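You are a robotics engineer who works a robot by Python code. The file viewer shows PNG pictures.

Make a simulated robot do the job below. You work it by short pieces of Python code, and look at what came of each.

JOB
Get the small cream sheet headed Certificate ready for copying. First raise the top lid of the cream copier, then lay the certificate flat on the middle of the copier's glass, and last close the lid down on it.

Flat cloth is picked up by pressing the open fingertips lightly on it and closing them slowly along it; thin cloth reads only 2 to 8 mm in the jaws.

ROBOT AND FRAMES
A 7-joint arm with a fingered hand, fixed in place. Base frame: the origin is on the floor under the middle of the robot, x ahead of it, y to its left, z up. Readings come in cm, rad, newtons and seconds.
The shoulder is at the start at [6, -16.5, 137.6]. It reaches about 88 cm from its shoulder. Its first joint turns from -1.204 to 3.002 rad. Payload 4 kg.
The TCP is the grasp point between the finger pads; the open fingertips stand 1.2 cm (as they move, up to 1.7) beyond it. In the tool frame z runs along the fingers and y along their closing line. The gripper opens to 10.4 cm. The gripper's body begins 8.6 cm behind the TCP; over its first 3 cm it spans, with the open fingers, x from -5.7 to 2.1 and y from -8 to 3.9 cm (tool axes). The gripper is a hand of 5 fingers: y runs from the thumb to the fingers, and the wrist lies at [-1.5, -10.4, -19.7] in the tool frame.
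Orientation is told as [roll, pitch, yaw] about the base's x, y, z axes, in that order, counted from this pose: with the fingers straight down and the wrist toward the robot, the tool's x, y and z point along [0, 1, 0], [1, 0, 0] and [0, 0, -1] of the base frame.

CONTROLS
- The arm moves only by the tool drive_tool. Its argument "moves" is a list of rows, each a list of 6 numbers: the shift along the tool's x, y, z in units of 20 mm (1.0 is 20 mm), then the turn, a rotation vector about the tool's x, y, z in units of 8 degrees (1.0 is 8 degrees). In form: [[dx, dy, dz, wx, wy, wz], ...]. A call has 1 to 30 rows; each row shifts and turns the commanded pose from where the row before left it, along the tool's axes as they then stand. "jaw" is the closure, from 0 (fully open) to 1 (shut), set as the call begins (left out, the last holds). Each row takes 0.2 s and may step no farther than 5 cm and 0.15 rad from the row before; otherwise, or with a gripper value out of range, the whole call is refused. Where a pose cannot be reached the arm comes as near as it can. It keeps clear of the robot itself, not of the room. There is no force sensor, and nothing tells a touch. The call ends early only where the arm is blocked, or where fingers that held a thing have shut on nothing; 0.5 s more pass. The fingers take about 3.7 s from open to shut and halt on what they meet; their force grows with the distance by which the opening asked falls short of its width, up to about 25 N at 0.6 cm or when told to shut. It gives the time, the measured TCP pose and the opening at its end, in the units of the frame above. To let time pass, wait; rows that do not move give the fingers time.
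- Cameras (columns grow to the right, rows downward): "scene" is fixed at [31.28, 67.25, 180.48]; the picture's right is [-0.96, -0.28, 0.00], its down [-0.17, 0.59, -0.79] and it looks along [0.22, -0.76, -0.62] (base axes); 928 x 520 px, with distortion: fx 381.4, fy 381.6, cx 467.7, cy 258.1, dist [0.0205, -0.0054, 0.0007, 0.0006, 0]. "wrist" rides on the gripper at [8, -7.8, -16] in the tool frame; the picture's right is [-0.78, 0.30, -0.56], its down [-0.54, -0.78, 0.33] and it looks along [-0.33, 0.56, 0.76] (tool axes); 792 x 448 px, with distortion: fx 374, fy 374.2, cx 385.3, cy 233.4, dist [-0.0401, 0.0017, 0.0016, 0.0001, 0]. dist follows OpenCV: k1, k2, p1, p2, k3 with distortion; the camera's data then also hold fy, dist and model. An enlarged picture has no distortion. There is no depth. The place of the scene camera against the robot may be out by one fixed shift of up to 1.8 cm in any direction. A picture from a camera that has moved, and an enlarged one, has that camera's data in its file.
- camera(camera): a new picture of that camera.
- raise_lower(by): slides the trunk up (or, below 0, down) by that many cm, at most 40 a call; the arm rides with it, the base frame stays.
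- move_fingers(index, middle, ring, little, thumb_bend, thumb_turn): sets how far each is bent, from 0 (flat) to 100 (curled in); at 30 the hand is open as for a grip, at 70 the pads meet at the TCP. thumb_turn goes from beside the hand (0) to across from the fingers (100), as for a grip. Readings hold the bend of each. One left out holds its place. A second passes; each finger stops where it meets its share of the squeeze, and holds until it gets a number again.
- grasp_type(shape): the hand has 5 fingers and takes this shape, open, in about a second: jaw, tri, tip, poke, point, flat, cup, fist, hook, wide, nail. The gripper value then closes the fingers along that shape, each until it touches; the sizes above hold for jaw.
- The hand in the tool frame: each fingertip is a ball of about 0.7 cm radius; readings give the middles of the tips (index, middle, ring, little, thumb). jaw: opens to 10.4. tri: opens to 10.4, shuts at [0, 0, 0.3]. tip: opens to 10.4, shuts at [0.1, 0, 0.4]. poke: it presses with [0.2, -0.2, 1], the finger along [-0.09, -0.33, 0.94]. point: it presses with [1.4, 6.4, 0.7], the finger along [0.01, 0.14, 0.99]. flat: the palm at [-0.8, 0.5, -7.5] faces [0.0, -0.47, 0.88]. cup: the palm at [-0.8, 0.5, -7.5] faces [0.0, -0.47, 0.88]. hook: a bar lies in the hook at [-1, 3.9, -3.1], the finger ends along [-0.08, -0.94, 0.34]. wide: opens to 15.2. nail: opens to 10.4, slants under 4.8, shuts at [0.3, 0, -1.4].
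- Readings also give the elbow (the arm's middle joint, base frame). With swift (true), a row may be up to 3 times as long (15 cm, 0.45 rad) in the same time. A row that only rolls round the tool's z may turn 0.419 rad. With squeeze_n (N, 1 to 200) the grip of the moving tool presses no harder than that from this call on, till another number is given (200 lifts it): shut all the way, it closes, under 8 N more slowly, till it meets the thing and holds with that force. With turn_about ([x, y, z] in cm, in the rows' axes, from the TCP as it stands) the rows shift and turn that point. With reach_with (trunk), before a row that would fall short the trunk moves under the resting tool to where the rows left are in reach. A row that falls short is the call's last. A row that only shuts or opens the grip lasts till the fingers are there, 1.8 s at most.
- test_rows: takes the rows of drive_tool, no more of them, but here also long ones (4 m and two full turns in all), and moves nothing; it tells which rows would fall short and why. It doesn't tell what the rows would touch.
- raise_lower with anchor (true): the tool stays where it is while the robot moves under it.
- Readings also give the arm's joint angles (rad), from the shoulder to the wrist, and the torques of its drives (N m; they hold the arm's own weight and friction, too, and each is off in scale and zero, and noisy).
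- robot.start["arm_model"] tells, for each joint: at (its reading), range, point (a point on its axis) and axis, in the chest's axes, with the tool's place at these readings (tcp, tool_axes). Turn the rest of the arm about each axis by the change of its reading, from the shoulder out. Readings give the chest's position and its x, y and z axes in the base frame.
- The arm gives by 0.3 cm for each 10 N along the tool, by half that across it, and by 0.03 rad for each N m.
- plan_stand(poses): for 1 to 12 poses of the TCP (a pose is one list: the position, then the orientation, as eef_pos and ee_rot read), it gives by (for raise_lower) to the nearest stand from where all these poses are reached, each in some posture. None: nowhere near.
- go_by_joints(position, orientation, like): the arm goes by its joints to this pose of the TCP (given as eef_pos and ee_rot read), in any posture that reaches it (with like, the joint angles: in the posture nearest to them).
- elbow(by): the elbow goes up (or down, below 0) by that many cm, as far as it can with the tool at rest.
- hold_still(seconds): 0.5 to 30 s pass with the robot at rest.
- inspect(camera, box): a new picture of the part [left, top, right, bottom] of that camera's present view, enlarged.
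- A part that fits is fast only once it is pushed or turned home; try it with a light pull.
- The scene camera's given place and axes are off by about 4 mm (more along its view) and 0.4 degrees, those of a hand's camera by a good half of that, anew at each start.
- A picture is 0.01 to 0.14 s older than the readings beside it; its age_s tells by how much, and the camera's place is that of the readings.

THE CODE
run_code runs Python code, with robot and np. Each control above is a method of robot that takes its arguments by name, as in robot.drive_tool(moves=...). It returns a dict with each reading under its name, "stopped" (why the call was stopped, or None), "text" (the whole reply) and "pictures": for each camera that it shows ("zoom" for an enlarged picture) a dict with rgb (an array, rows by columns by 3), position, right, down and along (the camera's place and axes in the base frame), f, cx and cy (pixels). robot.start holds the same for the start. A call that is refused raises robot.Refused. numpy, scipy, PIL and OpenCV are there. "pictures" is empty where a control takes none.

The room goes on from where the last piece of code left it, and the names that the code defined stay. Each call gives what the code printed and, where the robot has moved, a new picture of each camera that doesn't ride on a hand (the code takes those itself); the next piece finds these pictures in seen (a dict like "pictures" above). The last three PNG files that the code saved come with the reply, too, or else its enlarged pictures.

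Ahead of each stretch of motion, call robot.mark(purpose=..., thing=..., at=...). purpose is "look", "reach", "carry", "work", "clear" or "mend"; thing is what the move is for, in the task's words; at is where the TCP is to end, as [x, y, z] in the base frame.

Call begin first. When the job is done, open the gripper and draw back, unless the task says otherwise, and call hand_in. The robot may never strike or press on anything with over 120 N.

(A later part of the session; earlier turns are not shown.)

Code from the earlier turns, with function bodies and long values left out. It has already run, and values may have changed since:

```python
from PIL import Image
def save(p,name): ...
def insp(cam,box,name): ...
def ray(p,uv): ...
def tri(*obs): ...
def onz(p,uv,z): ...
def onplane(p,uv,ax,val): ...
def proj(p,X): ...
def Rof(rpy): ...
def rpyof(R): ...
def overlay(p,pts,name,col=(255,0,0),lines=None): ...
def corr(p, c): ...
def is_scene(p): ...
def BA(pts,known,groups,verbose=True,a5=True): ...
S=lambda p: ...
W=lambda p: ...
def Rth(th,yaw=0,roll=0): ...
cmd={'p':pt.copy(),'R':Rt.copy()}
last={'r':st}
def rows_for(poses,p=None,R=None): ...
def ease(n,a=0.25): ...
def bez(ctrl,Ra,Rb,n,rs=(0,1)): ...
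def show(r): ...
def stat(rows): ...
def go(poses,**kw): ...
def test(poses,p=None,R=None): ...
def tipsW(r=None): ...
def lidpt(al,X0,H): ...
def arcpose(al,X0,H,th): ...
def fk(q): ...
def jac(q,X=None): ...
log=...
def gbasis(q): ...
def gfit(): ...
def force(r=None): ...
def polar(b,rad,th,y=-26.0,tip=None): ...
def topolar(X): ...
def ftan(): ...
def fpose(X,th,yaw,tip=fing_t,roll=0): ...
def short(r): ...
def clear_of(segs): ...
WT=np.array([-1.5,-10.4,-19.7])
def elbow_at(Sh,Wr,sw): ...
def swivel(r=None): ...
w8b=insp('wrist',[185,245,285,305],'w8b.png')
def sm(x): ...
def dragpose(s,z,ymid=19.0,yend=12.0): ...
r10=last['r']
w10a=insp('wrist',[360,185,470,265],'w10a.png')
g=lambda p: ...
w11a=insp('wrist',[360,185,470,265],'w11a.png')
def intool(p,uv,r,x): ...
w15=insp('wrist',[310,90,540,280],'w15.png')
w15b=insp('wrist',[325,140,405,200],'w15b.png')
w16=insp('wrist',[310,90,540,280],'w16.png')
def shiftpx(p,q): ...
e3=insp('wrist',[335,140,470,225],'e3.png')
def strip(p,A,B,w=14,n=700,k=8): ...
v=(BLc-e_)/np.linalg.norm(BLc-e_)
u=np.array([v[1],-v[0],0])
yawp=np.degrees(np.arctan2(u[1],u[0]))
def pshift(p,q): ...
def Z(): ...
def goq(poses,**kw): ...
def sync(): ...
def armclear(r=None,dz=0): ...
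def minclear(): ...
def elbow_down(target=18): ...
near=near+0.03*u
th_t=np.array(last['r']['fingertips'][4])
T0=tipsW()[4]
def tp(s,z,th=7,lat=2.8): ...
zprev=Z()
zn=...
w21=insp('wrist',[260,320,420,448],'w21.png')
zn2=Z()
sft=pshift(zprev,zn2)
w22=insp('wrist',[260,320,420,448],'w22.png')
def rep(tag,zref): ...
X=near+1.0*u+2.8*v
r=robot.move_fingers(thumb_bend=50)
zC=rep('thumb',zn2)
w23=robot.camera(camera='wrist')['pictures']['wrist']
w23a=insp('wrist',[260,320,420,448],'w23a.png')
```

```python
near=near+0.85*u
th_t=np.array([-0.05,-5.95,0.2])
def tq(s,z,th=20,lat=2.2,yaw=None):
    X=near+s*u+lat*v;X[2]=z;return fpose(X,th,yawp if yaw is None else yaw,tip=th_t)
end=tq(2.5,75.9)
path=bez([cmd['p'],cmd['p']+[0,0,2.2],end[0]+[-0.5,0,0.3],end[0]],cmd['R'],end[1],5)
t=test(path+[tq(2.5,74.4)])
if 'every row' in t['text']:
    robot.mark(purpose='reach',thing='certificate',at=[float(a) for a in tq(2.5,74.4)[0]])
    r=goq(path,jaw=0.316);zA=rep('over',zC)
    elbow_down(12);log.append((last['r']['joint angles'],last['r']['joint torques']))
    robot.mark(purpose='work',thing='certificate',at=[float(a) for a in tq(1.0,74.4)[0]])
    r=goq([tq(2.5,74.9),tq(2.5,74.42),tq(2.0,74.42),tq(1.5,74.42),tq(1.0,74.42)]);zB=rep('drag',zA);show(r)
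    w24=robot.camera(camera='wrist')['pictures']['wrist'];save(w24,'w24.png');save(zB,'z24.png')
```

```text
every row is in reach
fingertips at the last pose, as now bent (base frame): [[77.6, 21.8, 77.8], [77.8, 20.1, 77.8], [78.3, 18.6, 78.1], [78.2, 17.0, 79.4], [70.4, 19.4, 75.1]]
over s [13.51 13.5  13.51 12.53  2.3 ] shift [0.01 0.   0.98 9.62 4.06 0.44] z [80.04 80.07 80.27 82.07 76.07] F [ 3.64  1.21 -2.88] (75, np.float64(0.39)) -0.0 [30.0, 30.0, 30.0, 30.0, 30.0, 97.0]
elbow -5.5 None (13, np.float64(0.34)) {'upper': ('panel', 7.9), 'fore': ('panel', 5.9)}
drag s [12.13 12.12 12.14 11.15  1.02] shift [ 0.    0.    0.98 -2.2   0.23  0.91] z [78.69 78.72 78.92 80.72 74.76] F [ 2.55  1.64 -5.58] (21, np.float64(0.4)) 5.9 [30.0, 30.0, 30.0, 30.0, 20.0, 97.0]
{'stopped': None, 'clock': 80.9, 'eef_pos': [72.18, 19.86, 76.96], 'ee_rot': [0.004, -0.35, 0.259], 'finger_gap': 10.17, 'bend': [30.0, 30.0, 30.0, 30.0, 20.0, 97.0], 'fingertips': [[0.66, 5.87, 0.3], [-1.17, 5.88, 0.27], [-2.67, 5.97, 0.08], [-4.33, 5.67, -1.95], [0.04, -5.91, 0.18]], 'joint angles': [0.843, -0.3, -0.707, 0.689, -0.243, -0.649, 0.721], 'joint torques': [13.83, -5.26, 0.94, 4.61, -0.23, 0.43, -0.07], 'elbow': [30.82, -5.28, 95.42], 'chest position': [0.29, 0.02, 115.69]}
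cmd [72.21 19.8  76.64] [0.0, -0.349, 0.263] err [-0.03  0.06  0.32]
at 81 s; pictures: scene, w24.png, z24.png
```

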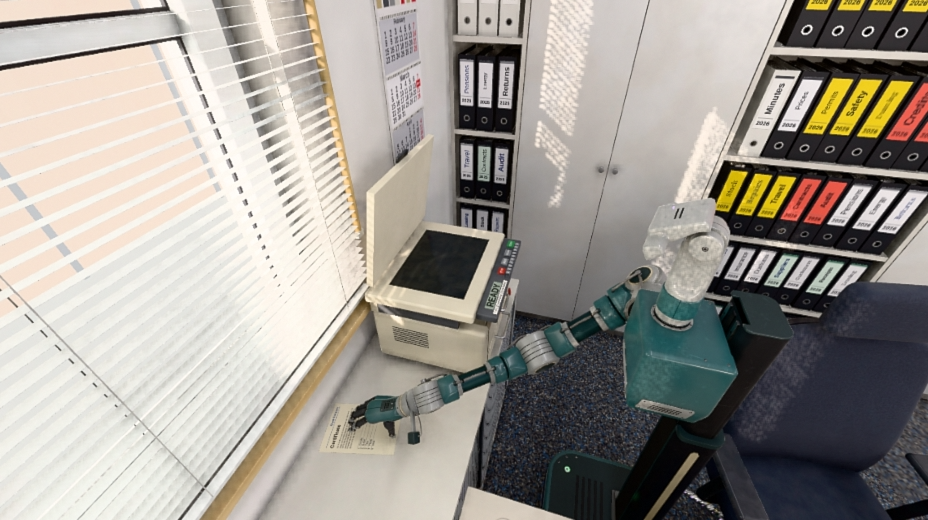

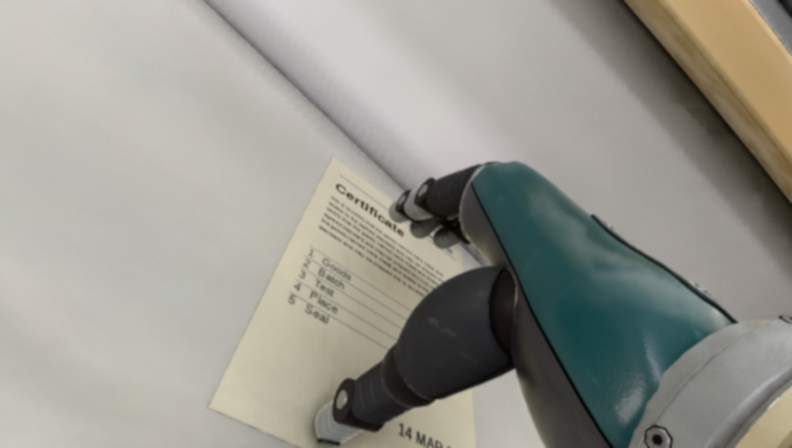

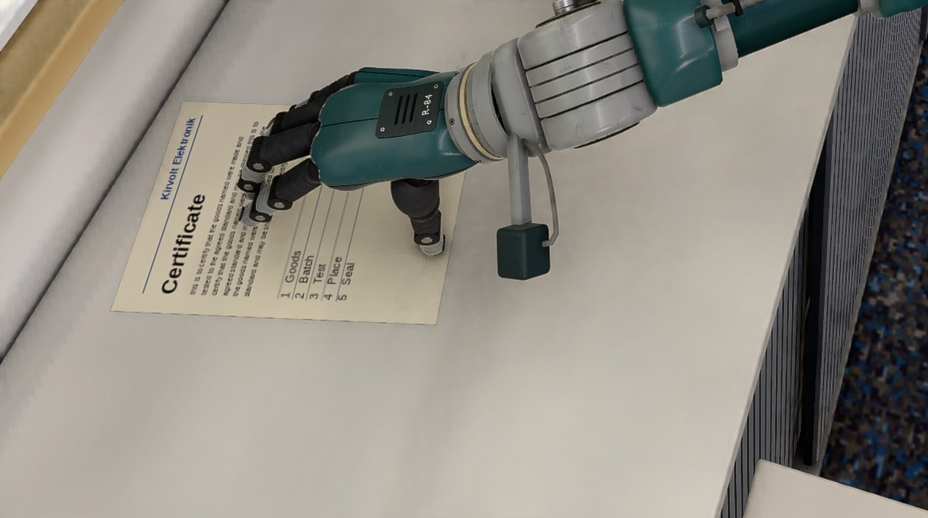

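```python
def hp(s,z,th=0,lat=1.0,roll=0):
    X=near+s*u+lat*v;X[2]=z;return (X,Rth(th,yawp,roll))
end=hp(1.0,76.0,1)
path=bez([cmd['p'],cmd['p']+[0,0,1.5],end[0]+[0.5,0,0.8],end[0]],cmd['R'],end[1],4)
print([ (p+Q@th_t)[2] for p,Q in path],stat(rows_for(path)))
robot.mark(purpose='mend',thing='certificate',at=[float(a) for a in end[0]])
r=goq(path[:2]);print(swivel(),minclear())
if minclear()<3: elbow_down(12)
r=goq(path[2:]);print(swivel(),minclear())
r=robot.move_fingers(thumb_bend=63);last['r']=r
elbow_down(10);show(last['r']);zA=rep('ready',zB)
log.append((last['r']['joint angles'],last['r']['joint torques']))
w25=insp('wrist',[270,260,450,420],'w25.png');s25=insp('scene',[360,405,420,445],'s25.png')
```

```text
[np.float64(75.40753506153575), np.float64(75.8787555811501), np.float64(75.93778959080744), np.float64(75.69618864266688)] (4, np.float64(1.99), np.float64(0.105))
(29, np.float64(0.41)) 3.9
(34, np.float64(0.52)) 2.5
elbow -2.2 None (4, np.float64(0.18)) {'upper': ('panel', 10.4), 'fore': ('body', 6.6)}
{'stopped': None, 'clock': 85.1, 'eef_pos': [66.96, 17.11, 75.95], 'ee_rot': [0.008, -0.017, 0.259], 'finger_gap': 6.16, 'bend': [30.0, 30.0, 30.0, 30.0, 54.0, 97.0], 'fingertips': [[0.66, 5.87, 0.3], [-1.17, 5.88, 0.27], [-2.67, 5.97, 0.08], [-4.33, 5.67, -1.95], [0.65, -1.79, 0.31]], 'joint angles': [0.778, -0.347, -0.445, 0.84, -0.126, -1.038, 0.353], 'joint torques': [16.27, -7.28, 0.54, 7.31, -0.3, 0.76, -0.08], 'elbow': [29.43, -3.89, 94.19], 'chest position': [0.33, -0.08, 115.73]}
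cmd [67.2  17.15 76.  ] [-0.0, -0.017, 0.263] err [-0.24 -0.04 -0.05]
ready s [ 6.63  6.63  6.71  6.37 -1.03] shift [-0.    0.    0.99  0.01 -0.    0.79] z [75.76 75.77 75.95 77.96 75.61] F [-0.11  0.05  0.98] (4, np.float64(0.18)) 6.6 [30.0, 30.0, 30.0, 30.0, 54.0, 97.0]
w25.png {'position': array([57.29, 22.81, 91.83]), 'right': array([ 0.48, -0.68,  0.56]), 'down': array([-0.61, -0.71, -0.35]), 'along': array([ 0.63, -0.17, -0.75]), 'f': 1032.3, 'cx': 466.9, 'cy': -73.5, 'age_s': 0.052} (447, 792, 3)
s25.png {'position': array([ 31.28,  67.25, 180.48]), 'right': array([-0.96, -0.28,  0.  ]), 'down': array([-0.17,  0.59, -0.79]), 'along': array([ 0.22, -0.76, -0.62]), 'f': 4986.1, 'cx': 1475.3, 'cy': -1909.7, 'age_s': 0.022} (518, 928, 3)
at 85 s; pictures: scene, w25.png, s25.png
```

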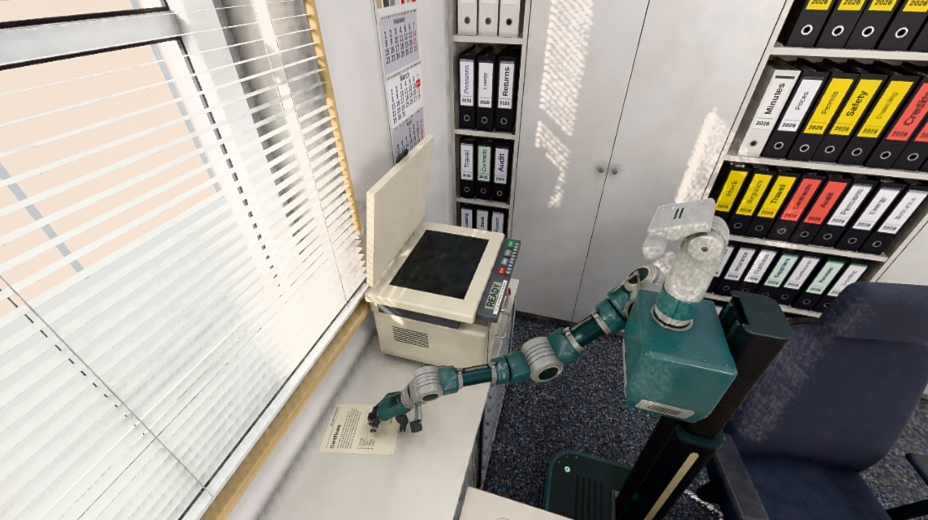

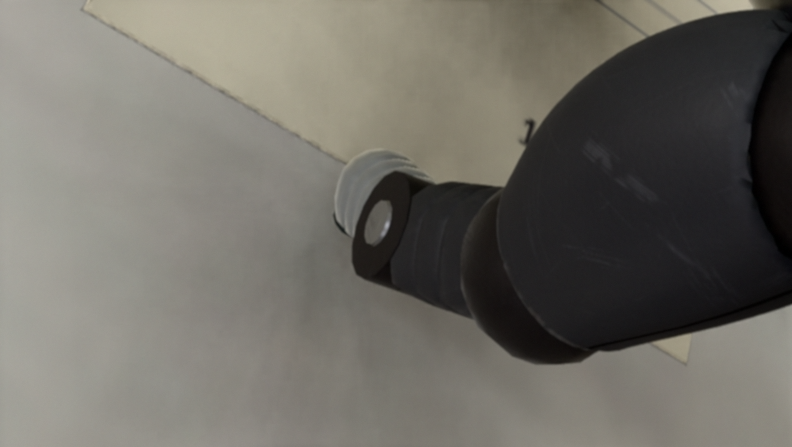

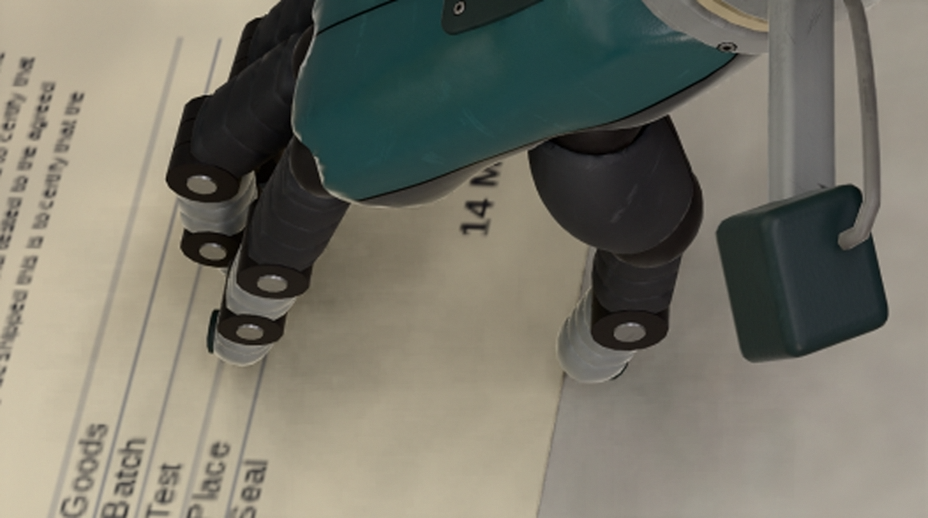

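```python
ip=intool(W(w25),(378,222),last['r'],1.55);tt=np.array(last['r']['fingertips'][4]);print(ip,np.degrees(np.arctan2(tt[1]-ip[1],tt[2]-ip[2])))
zt=74.85
robot.mark(purpose='reach',thing='certificate',at=[float(a) for a in hp(3.0,zt)[0]])
r=goq([hp(1.2,75.2,0),hp(1.5,zt,-0.5),hp(2.0,zt,-0.5),hp(2.5,zt,-0.5),hp(3.0,zt,-0.5)]);zB=rep('push',zA);show(r)
w26=robot.camera(camera='wrist')['pictures']['wrist'];save(w26,'w26.png');w26a=insp('wrist',[270,260,450,420],'w26a.png');s26=insp('scene',[350,400,420,455],'s26.png')
```

```text
[ 1.55 -2.99 -1.88] 28.594030424216616
push s [8.72 8.73 8.81 8.52 0.91] shift [ 0.92  0.    0.98  0.83 -0.03  0.93] z [74.8  74.82 75.01 77.03 74.71] F [ 2.35  0.38 -5.9 ] (17, np.float64(0.23)) 4.1 [30.0, 30.0, 30.0, 30.0, 60.0, 97.0]
{'stopped': None, 'clock': 86.6, 'eef_pos': [68.99, 17.65, 75.13], 'ee_rot': [0.005, 0.005, 0.26], 'finger_gap': 6.39, 'bend': [30.0, 30.0, 30.0, 30.0, 60.0, 97.0], 'fingertips': [[0.66, 5.87, 0.3], [-1.17, 5.88, 0.27], [-2.67, 5.97, 0.08], [-4.33, 5.67, -1.95], [0.6, -1.94, 0.43]], 'joint angles': [0.944, -0.346, -0.583, 0.559, 0.037, -0.918, 0.429], 'joint torques': [14.74, -3.9, 1.08, 4.5, -0.31, 0.42, -0.14], 'elbow': [32.64, -3.76, 98.73], 'chest position': [0.2, -0.05, 115.87]}
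cmd [69.13 17.67 74.85] [-0.0, 0.009, 0.263] err [-0.14 -0.02  0.28]
w26a.png {'position': array([59.6 , 23.47, 91.22]), 'right': array([ 0.49, -0.68,  0.55]), 'down': array([-0.62, -0.71, -0.33]), 'along': array([ 0.62, -0.18, -0.77]), 'f': 1032.3, 'cx': 466.9, 'cy': -73.5, 'age_s': 0.049} (447, 792, 3)
s26.png {'position': array([ 31.28,  67.25, 180.48]), 'right': array([-0.96, -0.28,  0.  ]), 'down': array([-0.17,  0.59, -0.79]), 'along': array([ 0.22, -0.76, -0.62]), 'f': 3630.2, 'cx': 1247.7, 'cy': -1343.5, 'age_s': 0.02} (518, 928, 3)
at 87 s; pictures: scene, w26.png, w26a.png, s26.png
```

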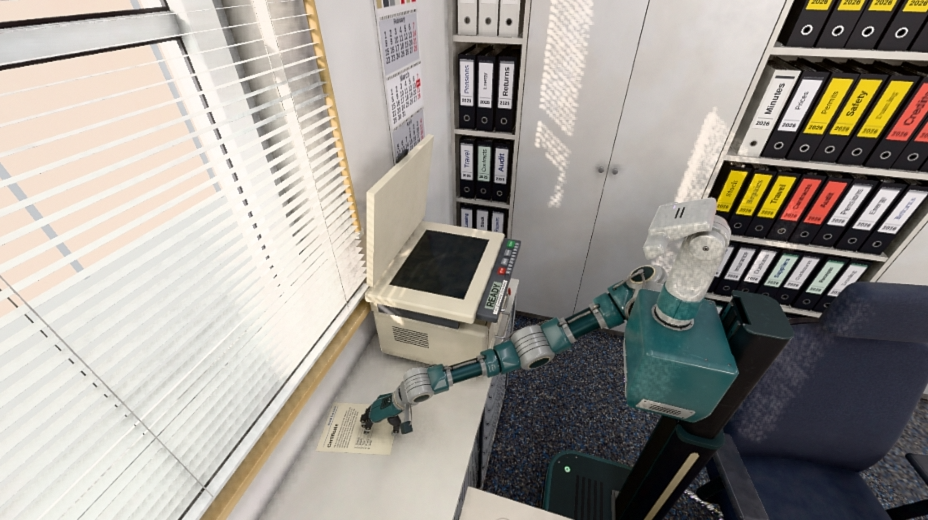

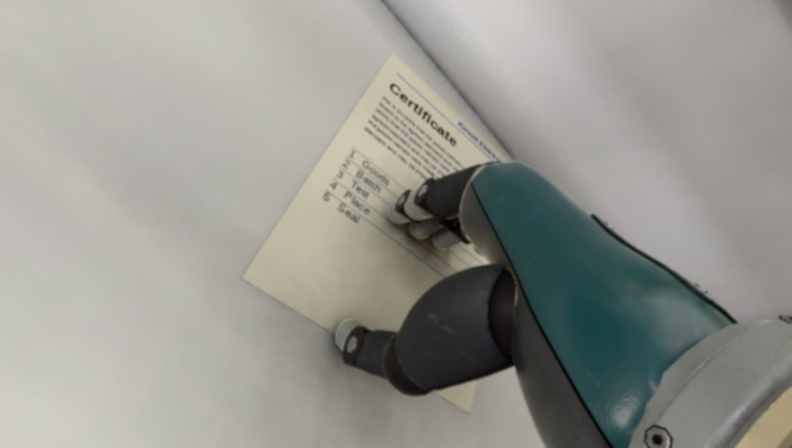

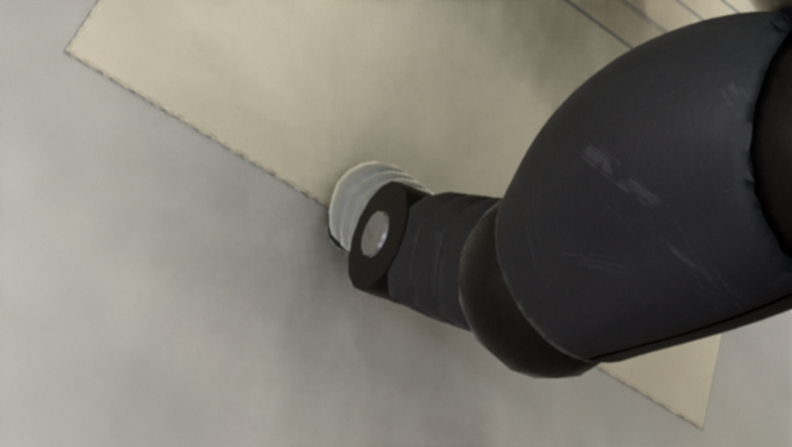

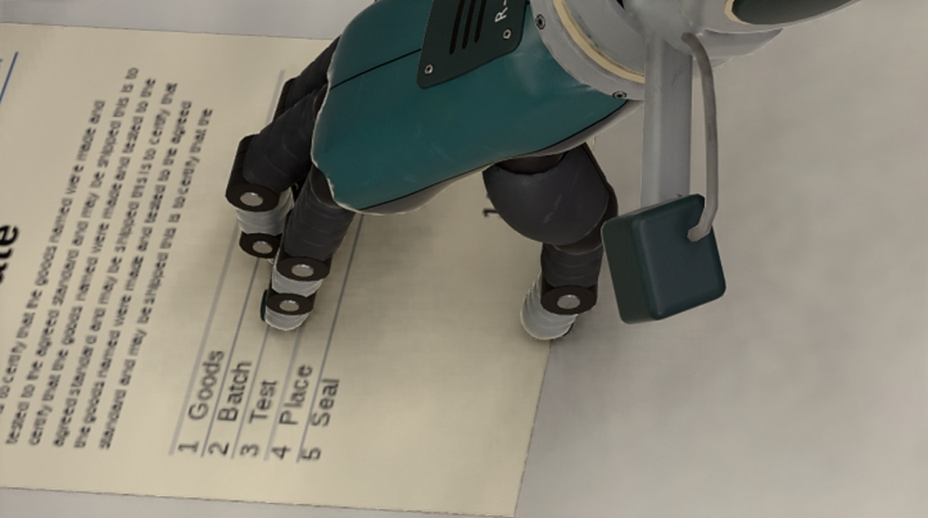

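```python
r26=last['r']
w26b=insp('wrist',[235,260,365,350],'w26b.png')
s26b=insp('scene',[305,385,375,435],'s26b.png')
Image.fromarray(np.vstack([strip(w25,(82,9),(345,165),k=5),strip(w26a,(63,51),(328,208),k=5),strip(w23a,(66,141),(700,444),k=5),strip(w22,(77,122),(352,260),k=5),strip(w8b,(238,229),(652,445),k=5),strip(w15b,(210,188),(722,445),k=5)])).save('strips.png')
```

```text
w26b.png {'position': array([59.6 , 23.47, 91.22]), 'right': array([ 0.49, -0.68,  0.55]), 'down': array([-0.62, -0.71, -0.33]), 'along': array([ 0.62, -0.18, -0.77]), 'f': 1839.5, 'cx': 818.9, 'cy': -130.8, 'age_s': 0.049} (447, 792, 3)
s26b.png {'position': array([ 31.28,  67.25, 180.48]), 'right': array([-0.96, -0.28,  0.  ]), 'down': array([-0.17,  0.59, -0.79]), 'along': array([ 0.22, -0.76, -0.62]), 'f': 3979.1, 'cx': 1789.4, 'cy': -1315.5, 'age_s': 0.02} (518, 928, 3)
at 87 s; pictures: w26b.png, s26b.png, strips.png
```

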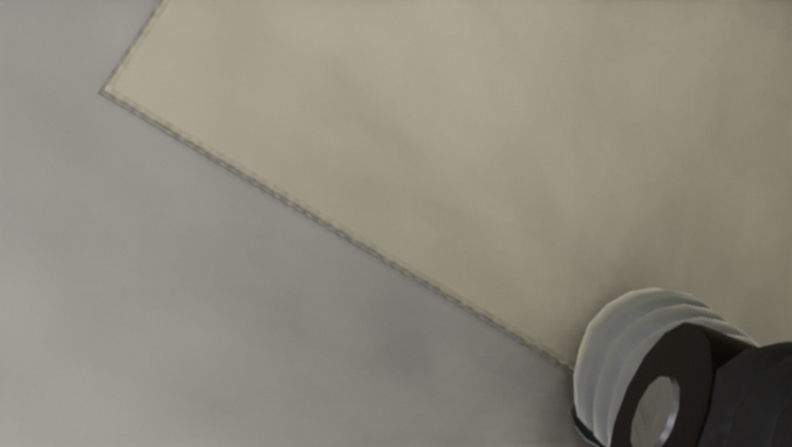

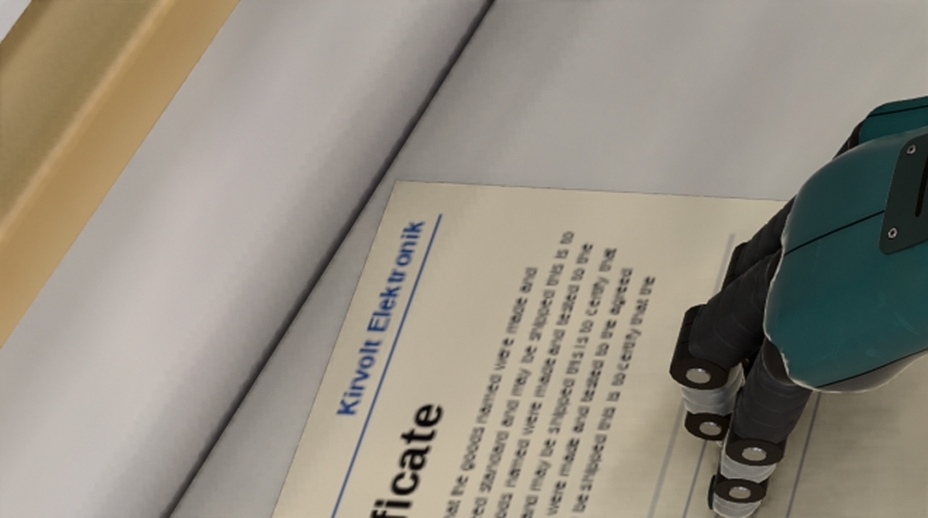

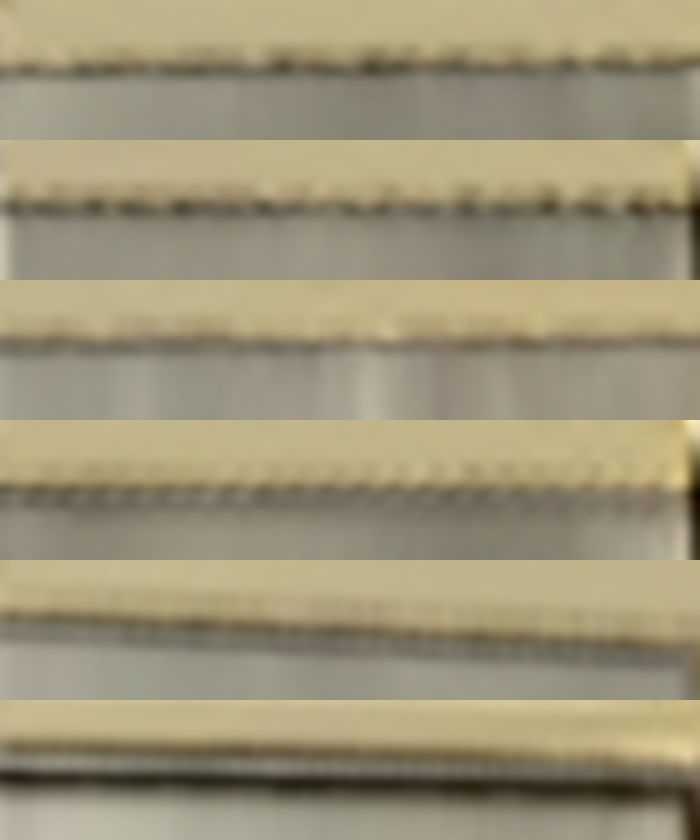

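```python
robot.mark(purpose='reach',thing='certificate',at=[float(a) for a in hp(3.0,74.62)[0]])
r=goq([hp(2.95,74.62,-2.3,roll=1.5)]);zC=rep('pin',zB);show(r)
r=robot.move_fingers(thumb_bend=71);last['r']=r;zD=rep('thumb',zB);show(r)
w27=robot.camera(camera='wrist')['pictures']['wrist'];save(w27,'w27.png');w27a=insp('wrist',[270,260,450,420],'w27a.png');s27=insp('scene',[350,400,420,455],'s27.png')
```

```text
pin s [8.96 8.96 9.04 8.77 1.  ] shift [ 0.08  0.01  1.    0.07 -0.    0.99] z [74.79 74.77 74.92 76.91 74.83] F [ 1.15  1.24 -9.15] (18, np.float64(0.51)) 3.9 [30.0, 31.0, 30.0, 30.0, 60.0, 98.0]
{'stopped': None, 'clock': 87.2, 'eef_pos': [69.16, 17.92, 75.18], 'ee_rot': [0.027, 0.018, 0.259], 'finger_gap': 6.46, 'bend': [30.0, 31.0, 30.0, 30.0, 60.0, 98.0], 'fingertips': [[0.66, 5.87, 0.3], [-1.17, 5.88, 0.27], [-2.67, 5.97, 0.08], [-4.33, 5.67, -1.95], [0.59, -2.08, 0.4]], 'joint angles': [0.976, -0.356, -0.562, 0.499, 0.066, -0.895, 0.408], 'joint torques': [13.38, -4.02, 1.05, 2.59, 0.09, 0.04, -0.11], 'elbow': [32.73, -3.62, 99.69], 'chest position': [0.17, -0.06, 115.79]}
cmd [69.09 17.66 74.62] [0.026, 0.04, 0.263] err [0.07 0.26 0.56]
thumb s [9.05 8.97 9.14 8.87 2.45] shift [0.1  0.02 1.   0.1  0.01 0.99] z [74.89 74.86 75.03 77.02 75.  ] F [ 0.4   1.08 -9.36] (18, np.float64(0.56)) 3.7 [30.0, 31.0, 30.0, 30.0, 74.0, 98.0]
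{'stopped': None, 'clock': 88.1, 'eef_pos': [69.32, 17.69, 75.27], 'ee_rot': [0.024, 0.016, 0.261], 'finger_gap': 5.05, 'bend': [30.0, 31.0, 30.0, 30.0, 74.0, 98.0], 'fingertips': [[0.66, 5.87, 0.3], [-1.07, 5.8, 0.29], [-2.67, 5.97, 0.08], [-4.33, 5.67, -1.95], [0.71, -0.73, 0.3]], 'joint angles': [0.974, -0.356, -0.564, 0.501, 0.063, -0.895, 0.412], 'joint torques': [12.26, -3.51, 0.96, 2.97, 0.17, -0.12, -0.06], 'elbow': [32.77, -3.89, 99.6], 'chest position': [0.22, -0.06, 115.78]}
cmd [69.09 17.66 74.62] [0.026, 0.04, 0.263] err [0.23 0.03 0.65]
w27a.png {'position': array([60.16, 23.23, 91.53]), 'right': array([ 0.5 , -0.68,  0.53]), 'down': array([-0.62, -0.71, -0.33]), 'along': array([ 0.61, -0.17, -0.78]), 'f': 1032.3, 'cx': 466.9, 'cy': -73.5, 'age_s': 0.037} (447, 792, 3)
s27.png {'position': array([ 31.28,  67.25, 180.48]), 'right': array([-0.96, -0.28,  0.  ]), 'down': array([-0.17,  0.59, -0.79]), 'along': array([ 0.22, -0.76, -0.62]), 'f': 3630.2, 'cx': 1247.7, 'cy': -1343.5, 'age_s': 0.041} (518, 928, 3)
at 88 s; pictures: scene, w27.png, w27a.png, s27.png
```

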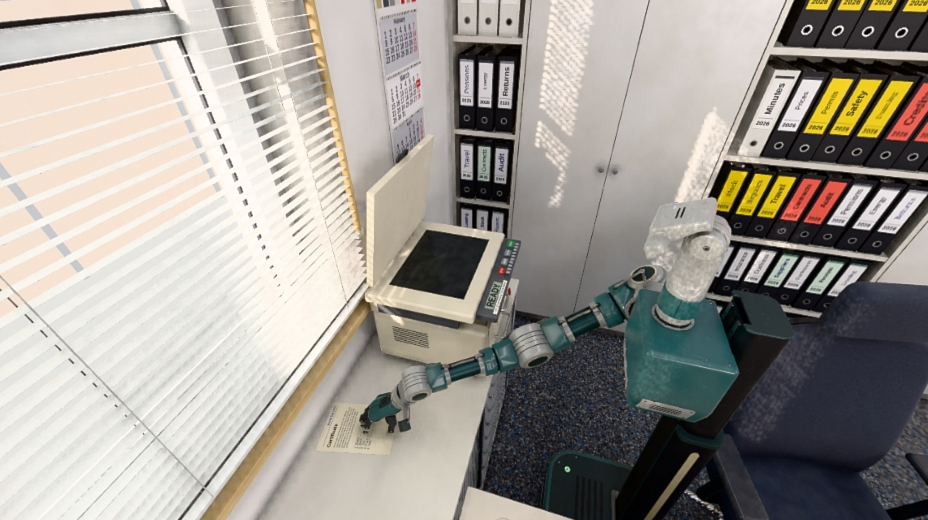

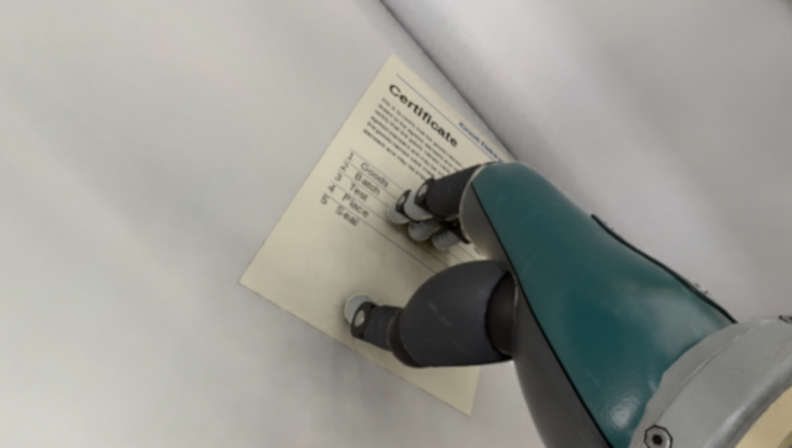

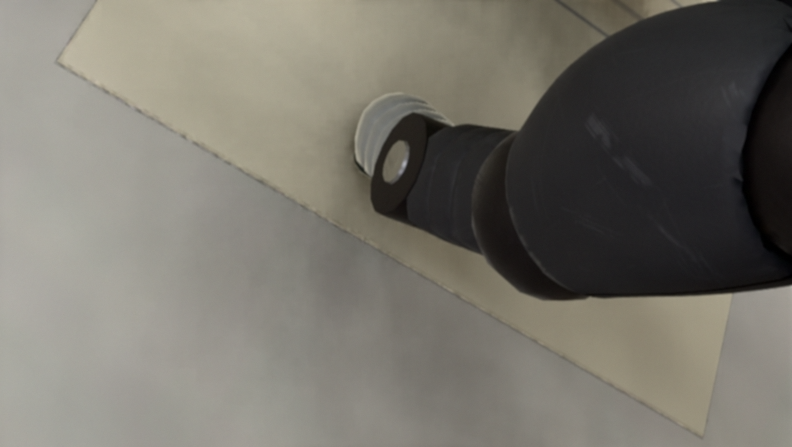

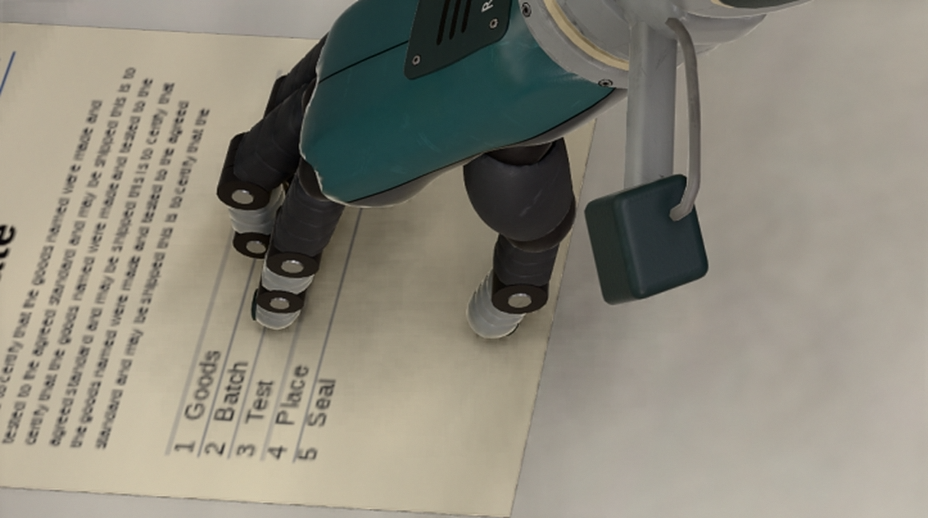

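```python
w27b=insp('wrist',[230,265,360,355],'w27b.png')
w27c=insp('wrist',[300,305,390,365],'w27c.png')
Image.fromarray(np.vstack([strip(w26b,(99,93),(572,371),k=6),strip(w10a,(0,200),(570,445),k=6),strip(w11a,(0,203),(565,445),k=6),strip(e3,(126,48),(692,352),k=6)])).save('strips.png')
```

```text
w27b.png {'position': array([60.16, 23.23, 91.53]), 'right': array([ 0.5 , -0.68,  0.53]), 'down': array([-0.62, -0.71, -0.33]), 'along': array([ 0.61, -0.17, -0.78]), 'f': 1837.6, 'cx': 843.6, 'cy': -155.5, 'age_s': 0.037} (447, 792, 3)
w27c.png {'position': array([60.16, 23.23, 91.53]), 'right': array([ 0.5 , -0.68,  0.53]), 'down': array([-0.62, -0.71, -0.33]), 'along': array([ 0.61, -0.17, -0.78]), 'f': 2762.0, 'cx': 695.6, 'cy': -529.0, 'age_s': 0.037} (447, 792, 3)
at 88 s; pictures: w27b.png, w27c.png, strips.png
```

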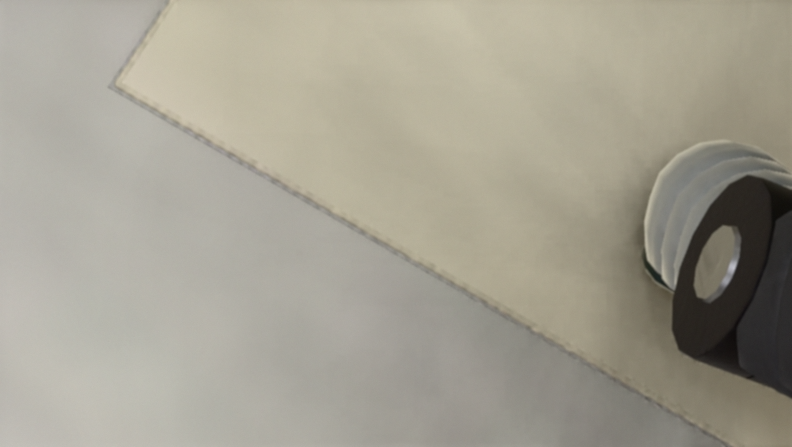

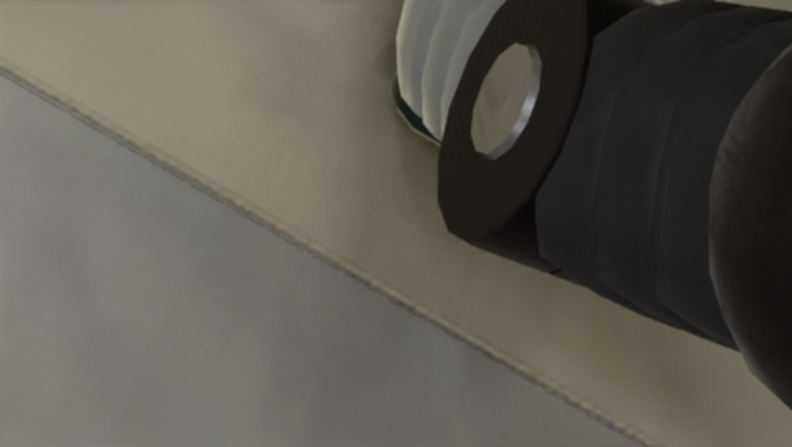

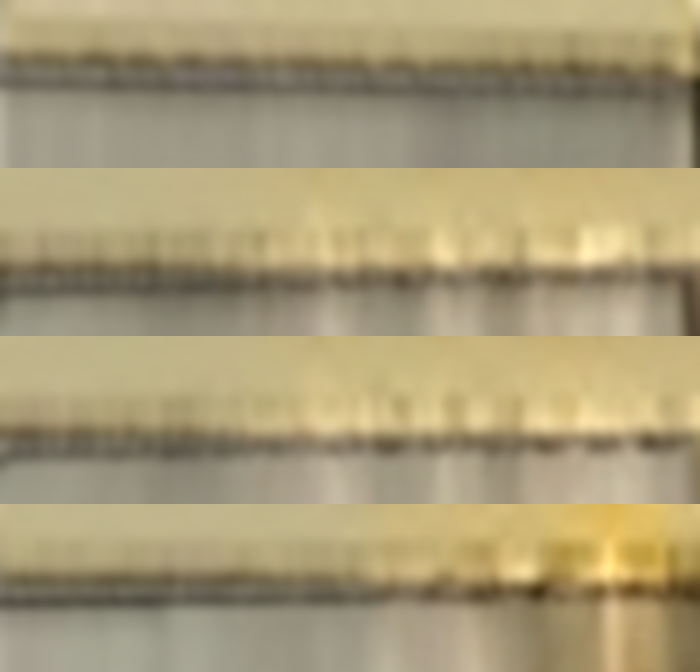

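```python
def force(r=None,tip=(0,0,0)):
    r=r or last['r'];q=r['joint angles']
    A=np.vstack([np.hstack([gbasis(q_),np.eye(7)]) for q_,_ in log]);b=np.hstack([t for _,t in log]);w=1/np.array([.6,.6,.4,.4,.08,.08,.06]);ww=np.tile(w,len(log))
    m=np.linalg.lstsq(A*ww[:,None],b*ww,rcond=None)[0]
    d=np.array(r['joint torques'])-np.hstack([gbasis(q),np.eye(7)])@m
    p,a,t,R=fk(q);J=jac(q,t+R@np.array(tip));Jw=J*w[:,None];F=np.linalg.lstsq(Jw,d*w,rcond=None)[0]
    return F,np.sqrt(np.diag(np.linalg.inv(Jw.T@Jw))),d-J@F
mk=lambda q,t:{'joint angles':q,'joint torques':t}
for n,r_,tip in[('stroke1',r10,(-1,5.9,1.2)),('press12',mk([0.935,-0.161,-1.1,0.981,0.314,-1.299,0.958],[10.13,-2.03,2.23,1.11,0.46,-0.29,-0.04]),(-1,5.9,1.2)),
 ('stroke2',mk([0.833,-0.155,-1.014,1.025,0.166,-1.276,0.925],[14.72,-5.69,3.31,4.38,-0.05,0.2,-0.15]),(0,9.5,-1)),
 ('stroke3',mk([0.927,-0.082,-1.239,1.091,0.349,-1.281,1.08],[9.98,-3.24,2.62,2.54,1.02,-0.53,-0.08]),(-0.7,9.7,-1.1)),
 ('stroke4',mk([1.012,-0.047,-1.41,1.131,0.476,-1.265,1.203],[9.72,-2.92,2.61,1.47,1.67,-0.77,-0.15]),(-0.9,9.8,-1.4)),
 ('thumb back',mk([0.843,-0.3,-0.707,0.689,-0.243,-0.649,0.721],[13.83,-5.26,0.94,4.61,-0.23,0.43,-0.07]),(0,-6.2,1)),
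 ('thumb push2',r26,(0.6,-1.9,1.2)),('now',last['r'],(-0.5,5.8,1.1))]:
    print(n,*force(r_,tip))
print(len(log),[np.round(force(mk(*l))[0],1).tolist() for l in log])
```

```text
stroke1 [-1.85 -0.32 -3.35] [0.65 0.31 0.89] [ 0.38 -0.77 -0.03 -0.5  -0.01 -0.01 -0.09]
press12 [  1.64  -0.01 -11.55] [0.66 0.31 0.9 ] [ 0.15  0.11 -0.25  0.05  0.    0.    0.03]
stroke2 [-0.88  0.19 -1.93] [0.89 0.34 0.88] [ 0.73 -0.32  0.07 -0.37  0.01 -0.02 -0.07]
stroke3 [-2.64 -0.34 -7.35] [0.86 0.32 0.88] [-0.1   0.23 -0.43  0.21 -0.02  0.01  0.  ]
stroke4 [-4.34 -0.97 -8.93] [0.86 0.32 0.88] [ 1.1  -0.22 -0.27 -0.33  0.03 -0.03 -0.09]
thumb back [ 0.23  0.41 -5.16] [0.9  0.47 1.05] [ 0.04 -0.17 -0.16 -0.05 -0.02 -0.01  0.01]
thumb push2 [ 0.94 -0.01 -5.48] [0.59 0.41 0.97] [ 0.03  0.07  0.37 -0.06  0.02  0.01 -0.03]
now [ 2.31  1.67 -9.66] [0.91 0.48 1.04] [ 0.06  0.37  0.4   0.05  0.03 -0.    0.02]
12 [[-0.2, 0.2, 0.9], [0.6, -0.1, -0.3], [-0.3, 0.1, -0.8], [0.2, 0.1, -0.9], [-0.0, 0.2, 1.2], [0.2, 0.6, -1.1], [0.1, -0.3, 0.5], [0.7, 0.1, -0.4], [-0.1, -0.1, -0.1], [-0.6, -0.2, 0.8], [3.3, 1.5, -2.4], [-0.5, -0.3, 1.0]]
at 88 s; pictures: none, as the robot has not moved
```

```python
log.pop(10)
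robot.mark(purpose='work',thing='certificate',at=[float(a) for a in hp(2.95,74.5)[0]])
t=test([hp(2.9,74.5,-5,roll=2.5)])
r=goq([hp(2.9,74.5,-5,roll=2.5)]);zE=rep('press',zD);print(force(tip=(-1,5.9,1.1))[0])
r=robot.move_fingers(index=43,middle=43,ring=43);last['r']=r;zF=rep('curl',zD);print(force(tip=(-1,4.3,1.1))[0])
r=robot.move_fingers(index=56,middle=56,ring=56);last['r']=r;zG=rep('curl',zD);print(force(tip=(-1,2.7,1.1))[0]);show(r)
w28=robot.camera(camera='wrist')['pictures']['wrist'];save(w28,'w28.png');s28=insp('scene',[350,400,420,455],'s28.png')
```

```text
every row is in reach
fingertips at the last pose, as now bent (base frame): [[74.5, 19.7, 73.7], [74.8, 18.1, 73.7], [75.4, 16.6, 73.9], [75.7, 14.9, 75.7], [68.1, 18.1, 74.3]]
press s [9.11 8.92 9.2  9.   2.52] shift [ 0.    0.    1.    0.   -0.01  0.99] z [74.84 74.76 74.92 76.9  75.21] F [ -1.22   2.6  -16.64] (18, np.float64(1.05)) 4.0 [30.0, 32.0, 30.0, 30.0, 74.0, 98.0]
[  3.75   3.25 -17.48]
curl s [8.19 7.34 7.7  9.16 2.67] shift [-0.05 -0.02  1.   -0.06 -0.03  0.99] z [74.74 74.83 75.01 76.77 75.09] F [ -6.41  -0.87 -11.27] (18, np.float64(0.6)) 3.7 [38.0, 46.0, 43.0, 30.0, 74.0, 98.0]
[ -3.41  -0.36 -11.85]
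curl s [6.83 6.97 6.26 9.38 2.86] shift [-0.06 -0.02  1.   -0.06 -0.03  0.99] z [75.04 74.73 75.33 77.06 75.37] F [ -9.01  -2.03 -15.08] (18, np.float64(0.35)) 3.8 [50.0, 49.0, 56.0, 30.0, 74.0, 98.0]
[ -6.35  -1.99 -15.39]
{'stopped': None, 'clock': 90.9, 'eef_pos': [69.65, 18.08, 75.6], 'ee_rot': [0.039, 0.056, 0.268], 'finger_gap': 2.45, 'bend': [50.0, 49.0, 56.0, 30.0, 74.0, 98.0], 'fingertips': [[0.61, 3.26, 0.4], [-1.19, 3.4, 0.63], [-2.68, 2.66, 0.02], [-4.33, 5.67, -1.95], [0.71, -0.73, 0.3]], 'joint angles': [1.063, -0.393, -0.527, 0.344, 0.115, -0.859, 0.37], 'joint torques': [6.38, -2.71, 0.14, -2.08, 0.47, -2.44, -0.11], 'elbow': [33.87, -2.53, 102.4], 'chest position': [0.29, -0.16, 115.86]}
cmd [69.04 17.65 74.5 ] [0.044, 0.087, 0.263] err [0.61 0.43 1.1 ]
s28.png {'position': array([ 31.28,  67.25, 180.48]), 'right': array([-0.96, -0.28,  0.  ]), 'down': array([-0.17,  0.59, -0.79]), 'along': array([ 0.22, -0.76, -0.62]), 'f': 3630.2, 'cx': 1247.7, 'cy': -1343.5, 'age_s': 0.016} (518, 928, 3)
at 91 s; pictures: scene, w28.png, s28.png
```

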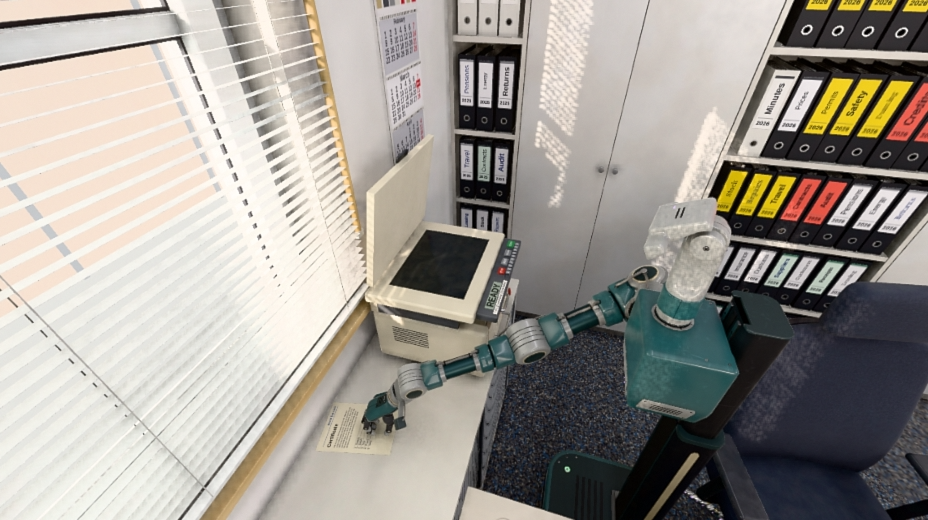

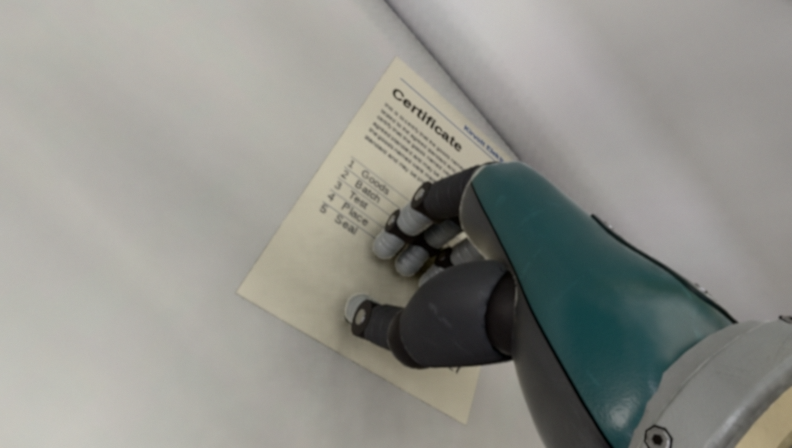

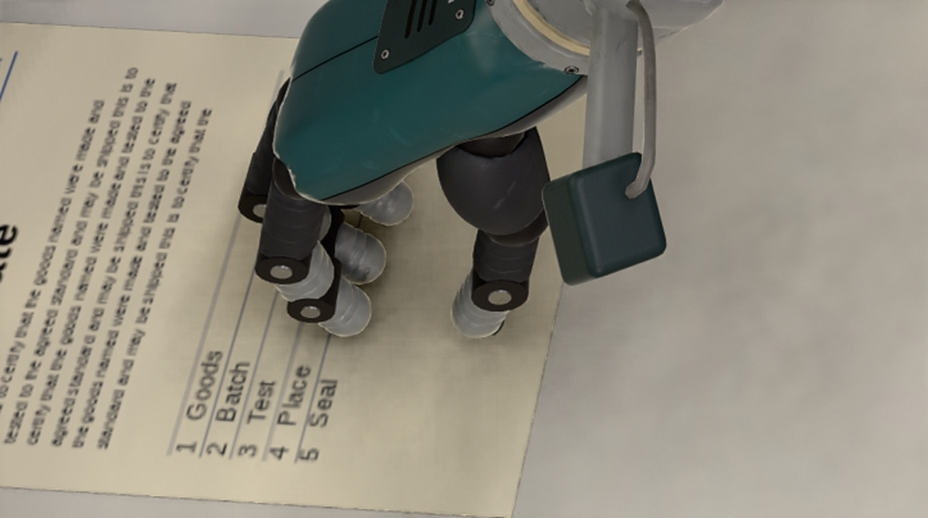

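```python
def paperframe(p,c,e,z=74.05):
    C=onz(W(p),c,z);E=onz(W(p),e,z);vv=(C-E)/np.linalg.norm(C-E);return C,np.array([vv[1],-vv[0],0]),vv
def rel(X,fr): return np.array([(X-fr[0])@fr[1],7.4+(X-fr[0])@fr[2]]).T
f21=paperframe(w21,(76,131),(715,444));print('d1',rel(onz(W(w21),(414,250),74.85),f21))
f22=paperframe(w22,(77,122),(712,444));print('d2',rel(onz(W(w22),(417,246),74.85),f22))
f26=paperframe(w26a,(63,51),(704,429));print('e',rel(onz(W(w26a),(373,206),74.85),f26),rel(tipsW(r26),f26),'width',np.linalg.norm(onz(W(w26a),(704,429),74.05)-f26[0]))
f15=paperframe(w15,(197,179),(475,320));print('stroke3',rel(np.array([[67.92,19.41,74.65],[69.6,16.89,74.57],[68.45,14.81,74.67]]),f15))
f16=paperframe(w16,(222,143),(473,274));print('stroke4',rel(np.array([[67.37,19.41,74.88],[68.87,16.79,74.68],[67.6,14.64,74.78]]),f16))
w28a=insp('wrist',[225,270,480,435],'w28a.png')
```

```text
d1 [0.29 2.88]
d2 [0.3  2.83]
e [0.16 1.66] [[ 8.09  1.85]
 [ 8.17  0.03]
 [ 8.31 -1.47]
 [ 8.08 -3.15]
 [ 0.29  1.52]] width 14.880433613294894
stroke3 [[ 3.18  3.14]
 [ 4.18  0.28]
 [ 2.54 -1.44]]
stroke4 [[ 2.63  3.14]
 [ 3.39  0.22]
 [ 1.61 -1.53]]
w28a.png {'position': array([60.97, 23.48, 92.3 ]), 'right': array([ 0.52, -0.68,  0.51]), 'down': array([-0.63, -0.71, -0.31]), 'along': array([ 0.57, -0.16, -0.8 ]), 'f': 994.2, 'cx': 485.3, 'cy': -97.3, 'age_s': 0.045} (447, 792, 3)
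at 91 s; pictures: w28a.png
```

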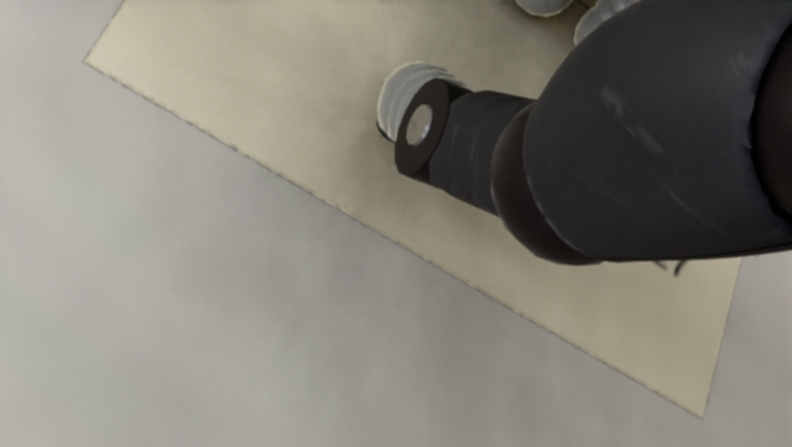

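```python
f28=paperframe(w28a,(81,62),(703,418));u,v=f28[1],f28[2];near=f28[0]-7.4*v;C=near+10.5*u;yawp=np.degrees(np.arctan2(u[1],u[0]));print(near,C,yawp)
hk=np.array([0.5,4.0,-1.1])
X=C+4*u-8.8*v;X[2]=74.85
A=fpose(X,30,-15,tip=hk);print(A[0],A[0]+A[1]@WT)
top=A[0]+[0,0,20+4]
path=bez([cmd['p'],cmd['p']+[0,0.5,6],top+[-8,5,-6],top],cmd['R'],A[1],10,rs=(0.1,1))
print(stat(rows_for(path)),np.array([p+Q@WT for p,Q in path]))
t=test(path+[(top+[0,0,-4.3],A[1])])
if 'every row' in t['text']:
    robot.mark(purpose='mend',thing='certificate',at=[float(a) for a in A[0]])
    r=goq(path);print(swivel(),armclear())
    r=robot.grasp_type(shape='hook');show(r);print(tipsW(),swivel(),armclear(dz=-20))
    w29=robot.camera(camera='wrist')['pictures']['wrist'];save(w29,'w29.png');s29=insp('scene',[290,300,450,420],'s29.png')
```

```text
[66.93 16.26 74.05] [77.17 18.59 74.05] 12.824466551386468
[80.08 11.17 71.9 ] [61.48 14.6  83.76]
(10, np.float64(3.3), np.float64(0.114)) [[ 61.32  13.18  95.89]
 [ 61.17  13.29  98.01]
 [ 59.85  13.76 100.41]
 [ 58.99  14.1  102.54]
 [ 58.61  14.34 104.32]
 [ 58.68  14.5  105.75]
 [ 59.21  14.59 106.8 ]
 [ 60.17  14.62 107.47]
 [ 61.06  14.61 107.71]
 [ 61.48  14.6  107.76]]
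every row is in reach
fingertips at the last pose, as now bent (base frame): [[83.1, 10.9, 92.9], [82.7, 9.1, 92.7], [81.4, 7.9, 92.9], [82.7, 5.9, 96.1], [79.7, 11.9, 91.0]]
clock: 92.5
eef_pos: [70.97, 17.02, 84.69]
ee_rot: [-0.01, -0.13, 0.078]
finger_gap: 2.45
shape: fingers
bend: [50.0, 55.0, 56.0, 30.0, 73.0, 98.0]
fingertips: [[0.61, 3.26, 0.4], [-1.15, 2.54, 0.58], [-2.68, 2.66, 0.02], [-4.33, 5.67, -1.95], [0.71, -0.73, 0.3]]
joint angles: [1.098, -0.182, -1.04, 0.845, 0.234, -1.133, 0.885]
joint torques: [18.38, -0.58, 4.41, 4.27, -0.51, 0.52, -0.12]
elbow: [35.9, -8.59, 101.62]
joints allow a turn about the tool's z of: [0.524, -1.047]
trunk travel left (down, up): [-65.2, 25.8]
chest position: [0.27, 0.03, 115.8]
chest axes: [[1.0, -0.0001, -0.0024], [0.0001, 1.0, -0.0007], [0.0024, 0.0007, 1.0]]
stopped in row 6: the arm was blocked; the commanded pose is now the measured one
(48, np.float64(0.29)) {'upper': ('panel', 2.1), 'fore': ('panel', -0.6)}
{'stopped': None, 'clock': 94.1, 'eef_pos': [70.95, 17.03, 84.69], 'ee_rot': [-0.01, -0.13, 0.078], 'finger_gap': 4.02, 'bend': [59.0, 51.0, 53.0, 63.0, 76.0, 16.0], 'fingertips': [[0.76, 3.33, -1.6], [-1.01, 3.81, -1.02], [-2.96, 3.55, -1.43], [-4.79, 2.47, -2.76], [4.86, 4.85, -4.22]], 'joint angles': [1.098, -0.182, -1.04, 0.846, 0.234, -1.133, 0.885], 'joint torques': [17.63, -1.27, 4.25, 4.22, -0.6, 0.64, -0.06], 'elbow': [36.08, -8.59, 101.6], 'chest position': [0.26, 0.04, 115.8]}
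cmd [80.08 11.17 95.9 ] [-0.0, -0.524, -0.262] err [ -9.13   5.86 -11.21]
[[73.98 18.04 86.7 ]
 [74.66 16.32 86.21]
 [74.5  14.35 86.6 ]
 [73.4  12.44 87.79]
 [74.82 22.25 89.45]] (49, np.float64(0.12)) {'upper': ('body', 5.0), 'fore': ('body', 1.5)}
s29.png {'position': array([ 31.28,  67.25, 180.48]), 'right': array([-0.96, -0.28,  0.  ]), 'down': array([-0.17,  0.59, -0.79]), 'along': array([ 0.22, -0.76, -0.62]), 'f': 1655.3, 'cx': 886.4, 'cy': -181.0, 'age_s': 0.035} (518, 928, 3)
at 94 s; pictures: scene, w29.png, s29.png
```

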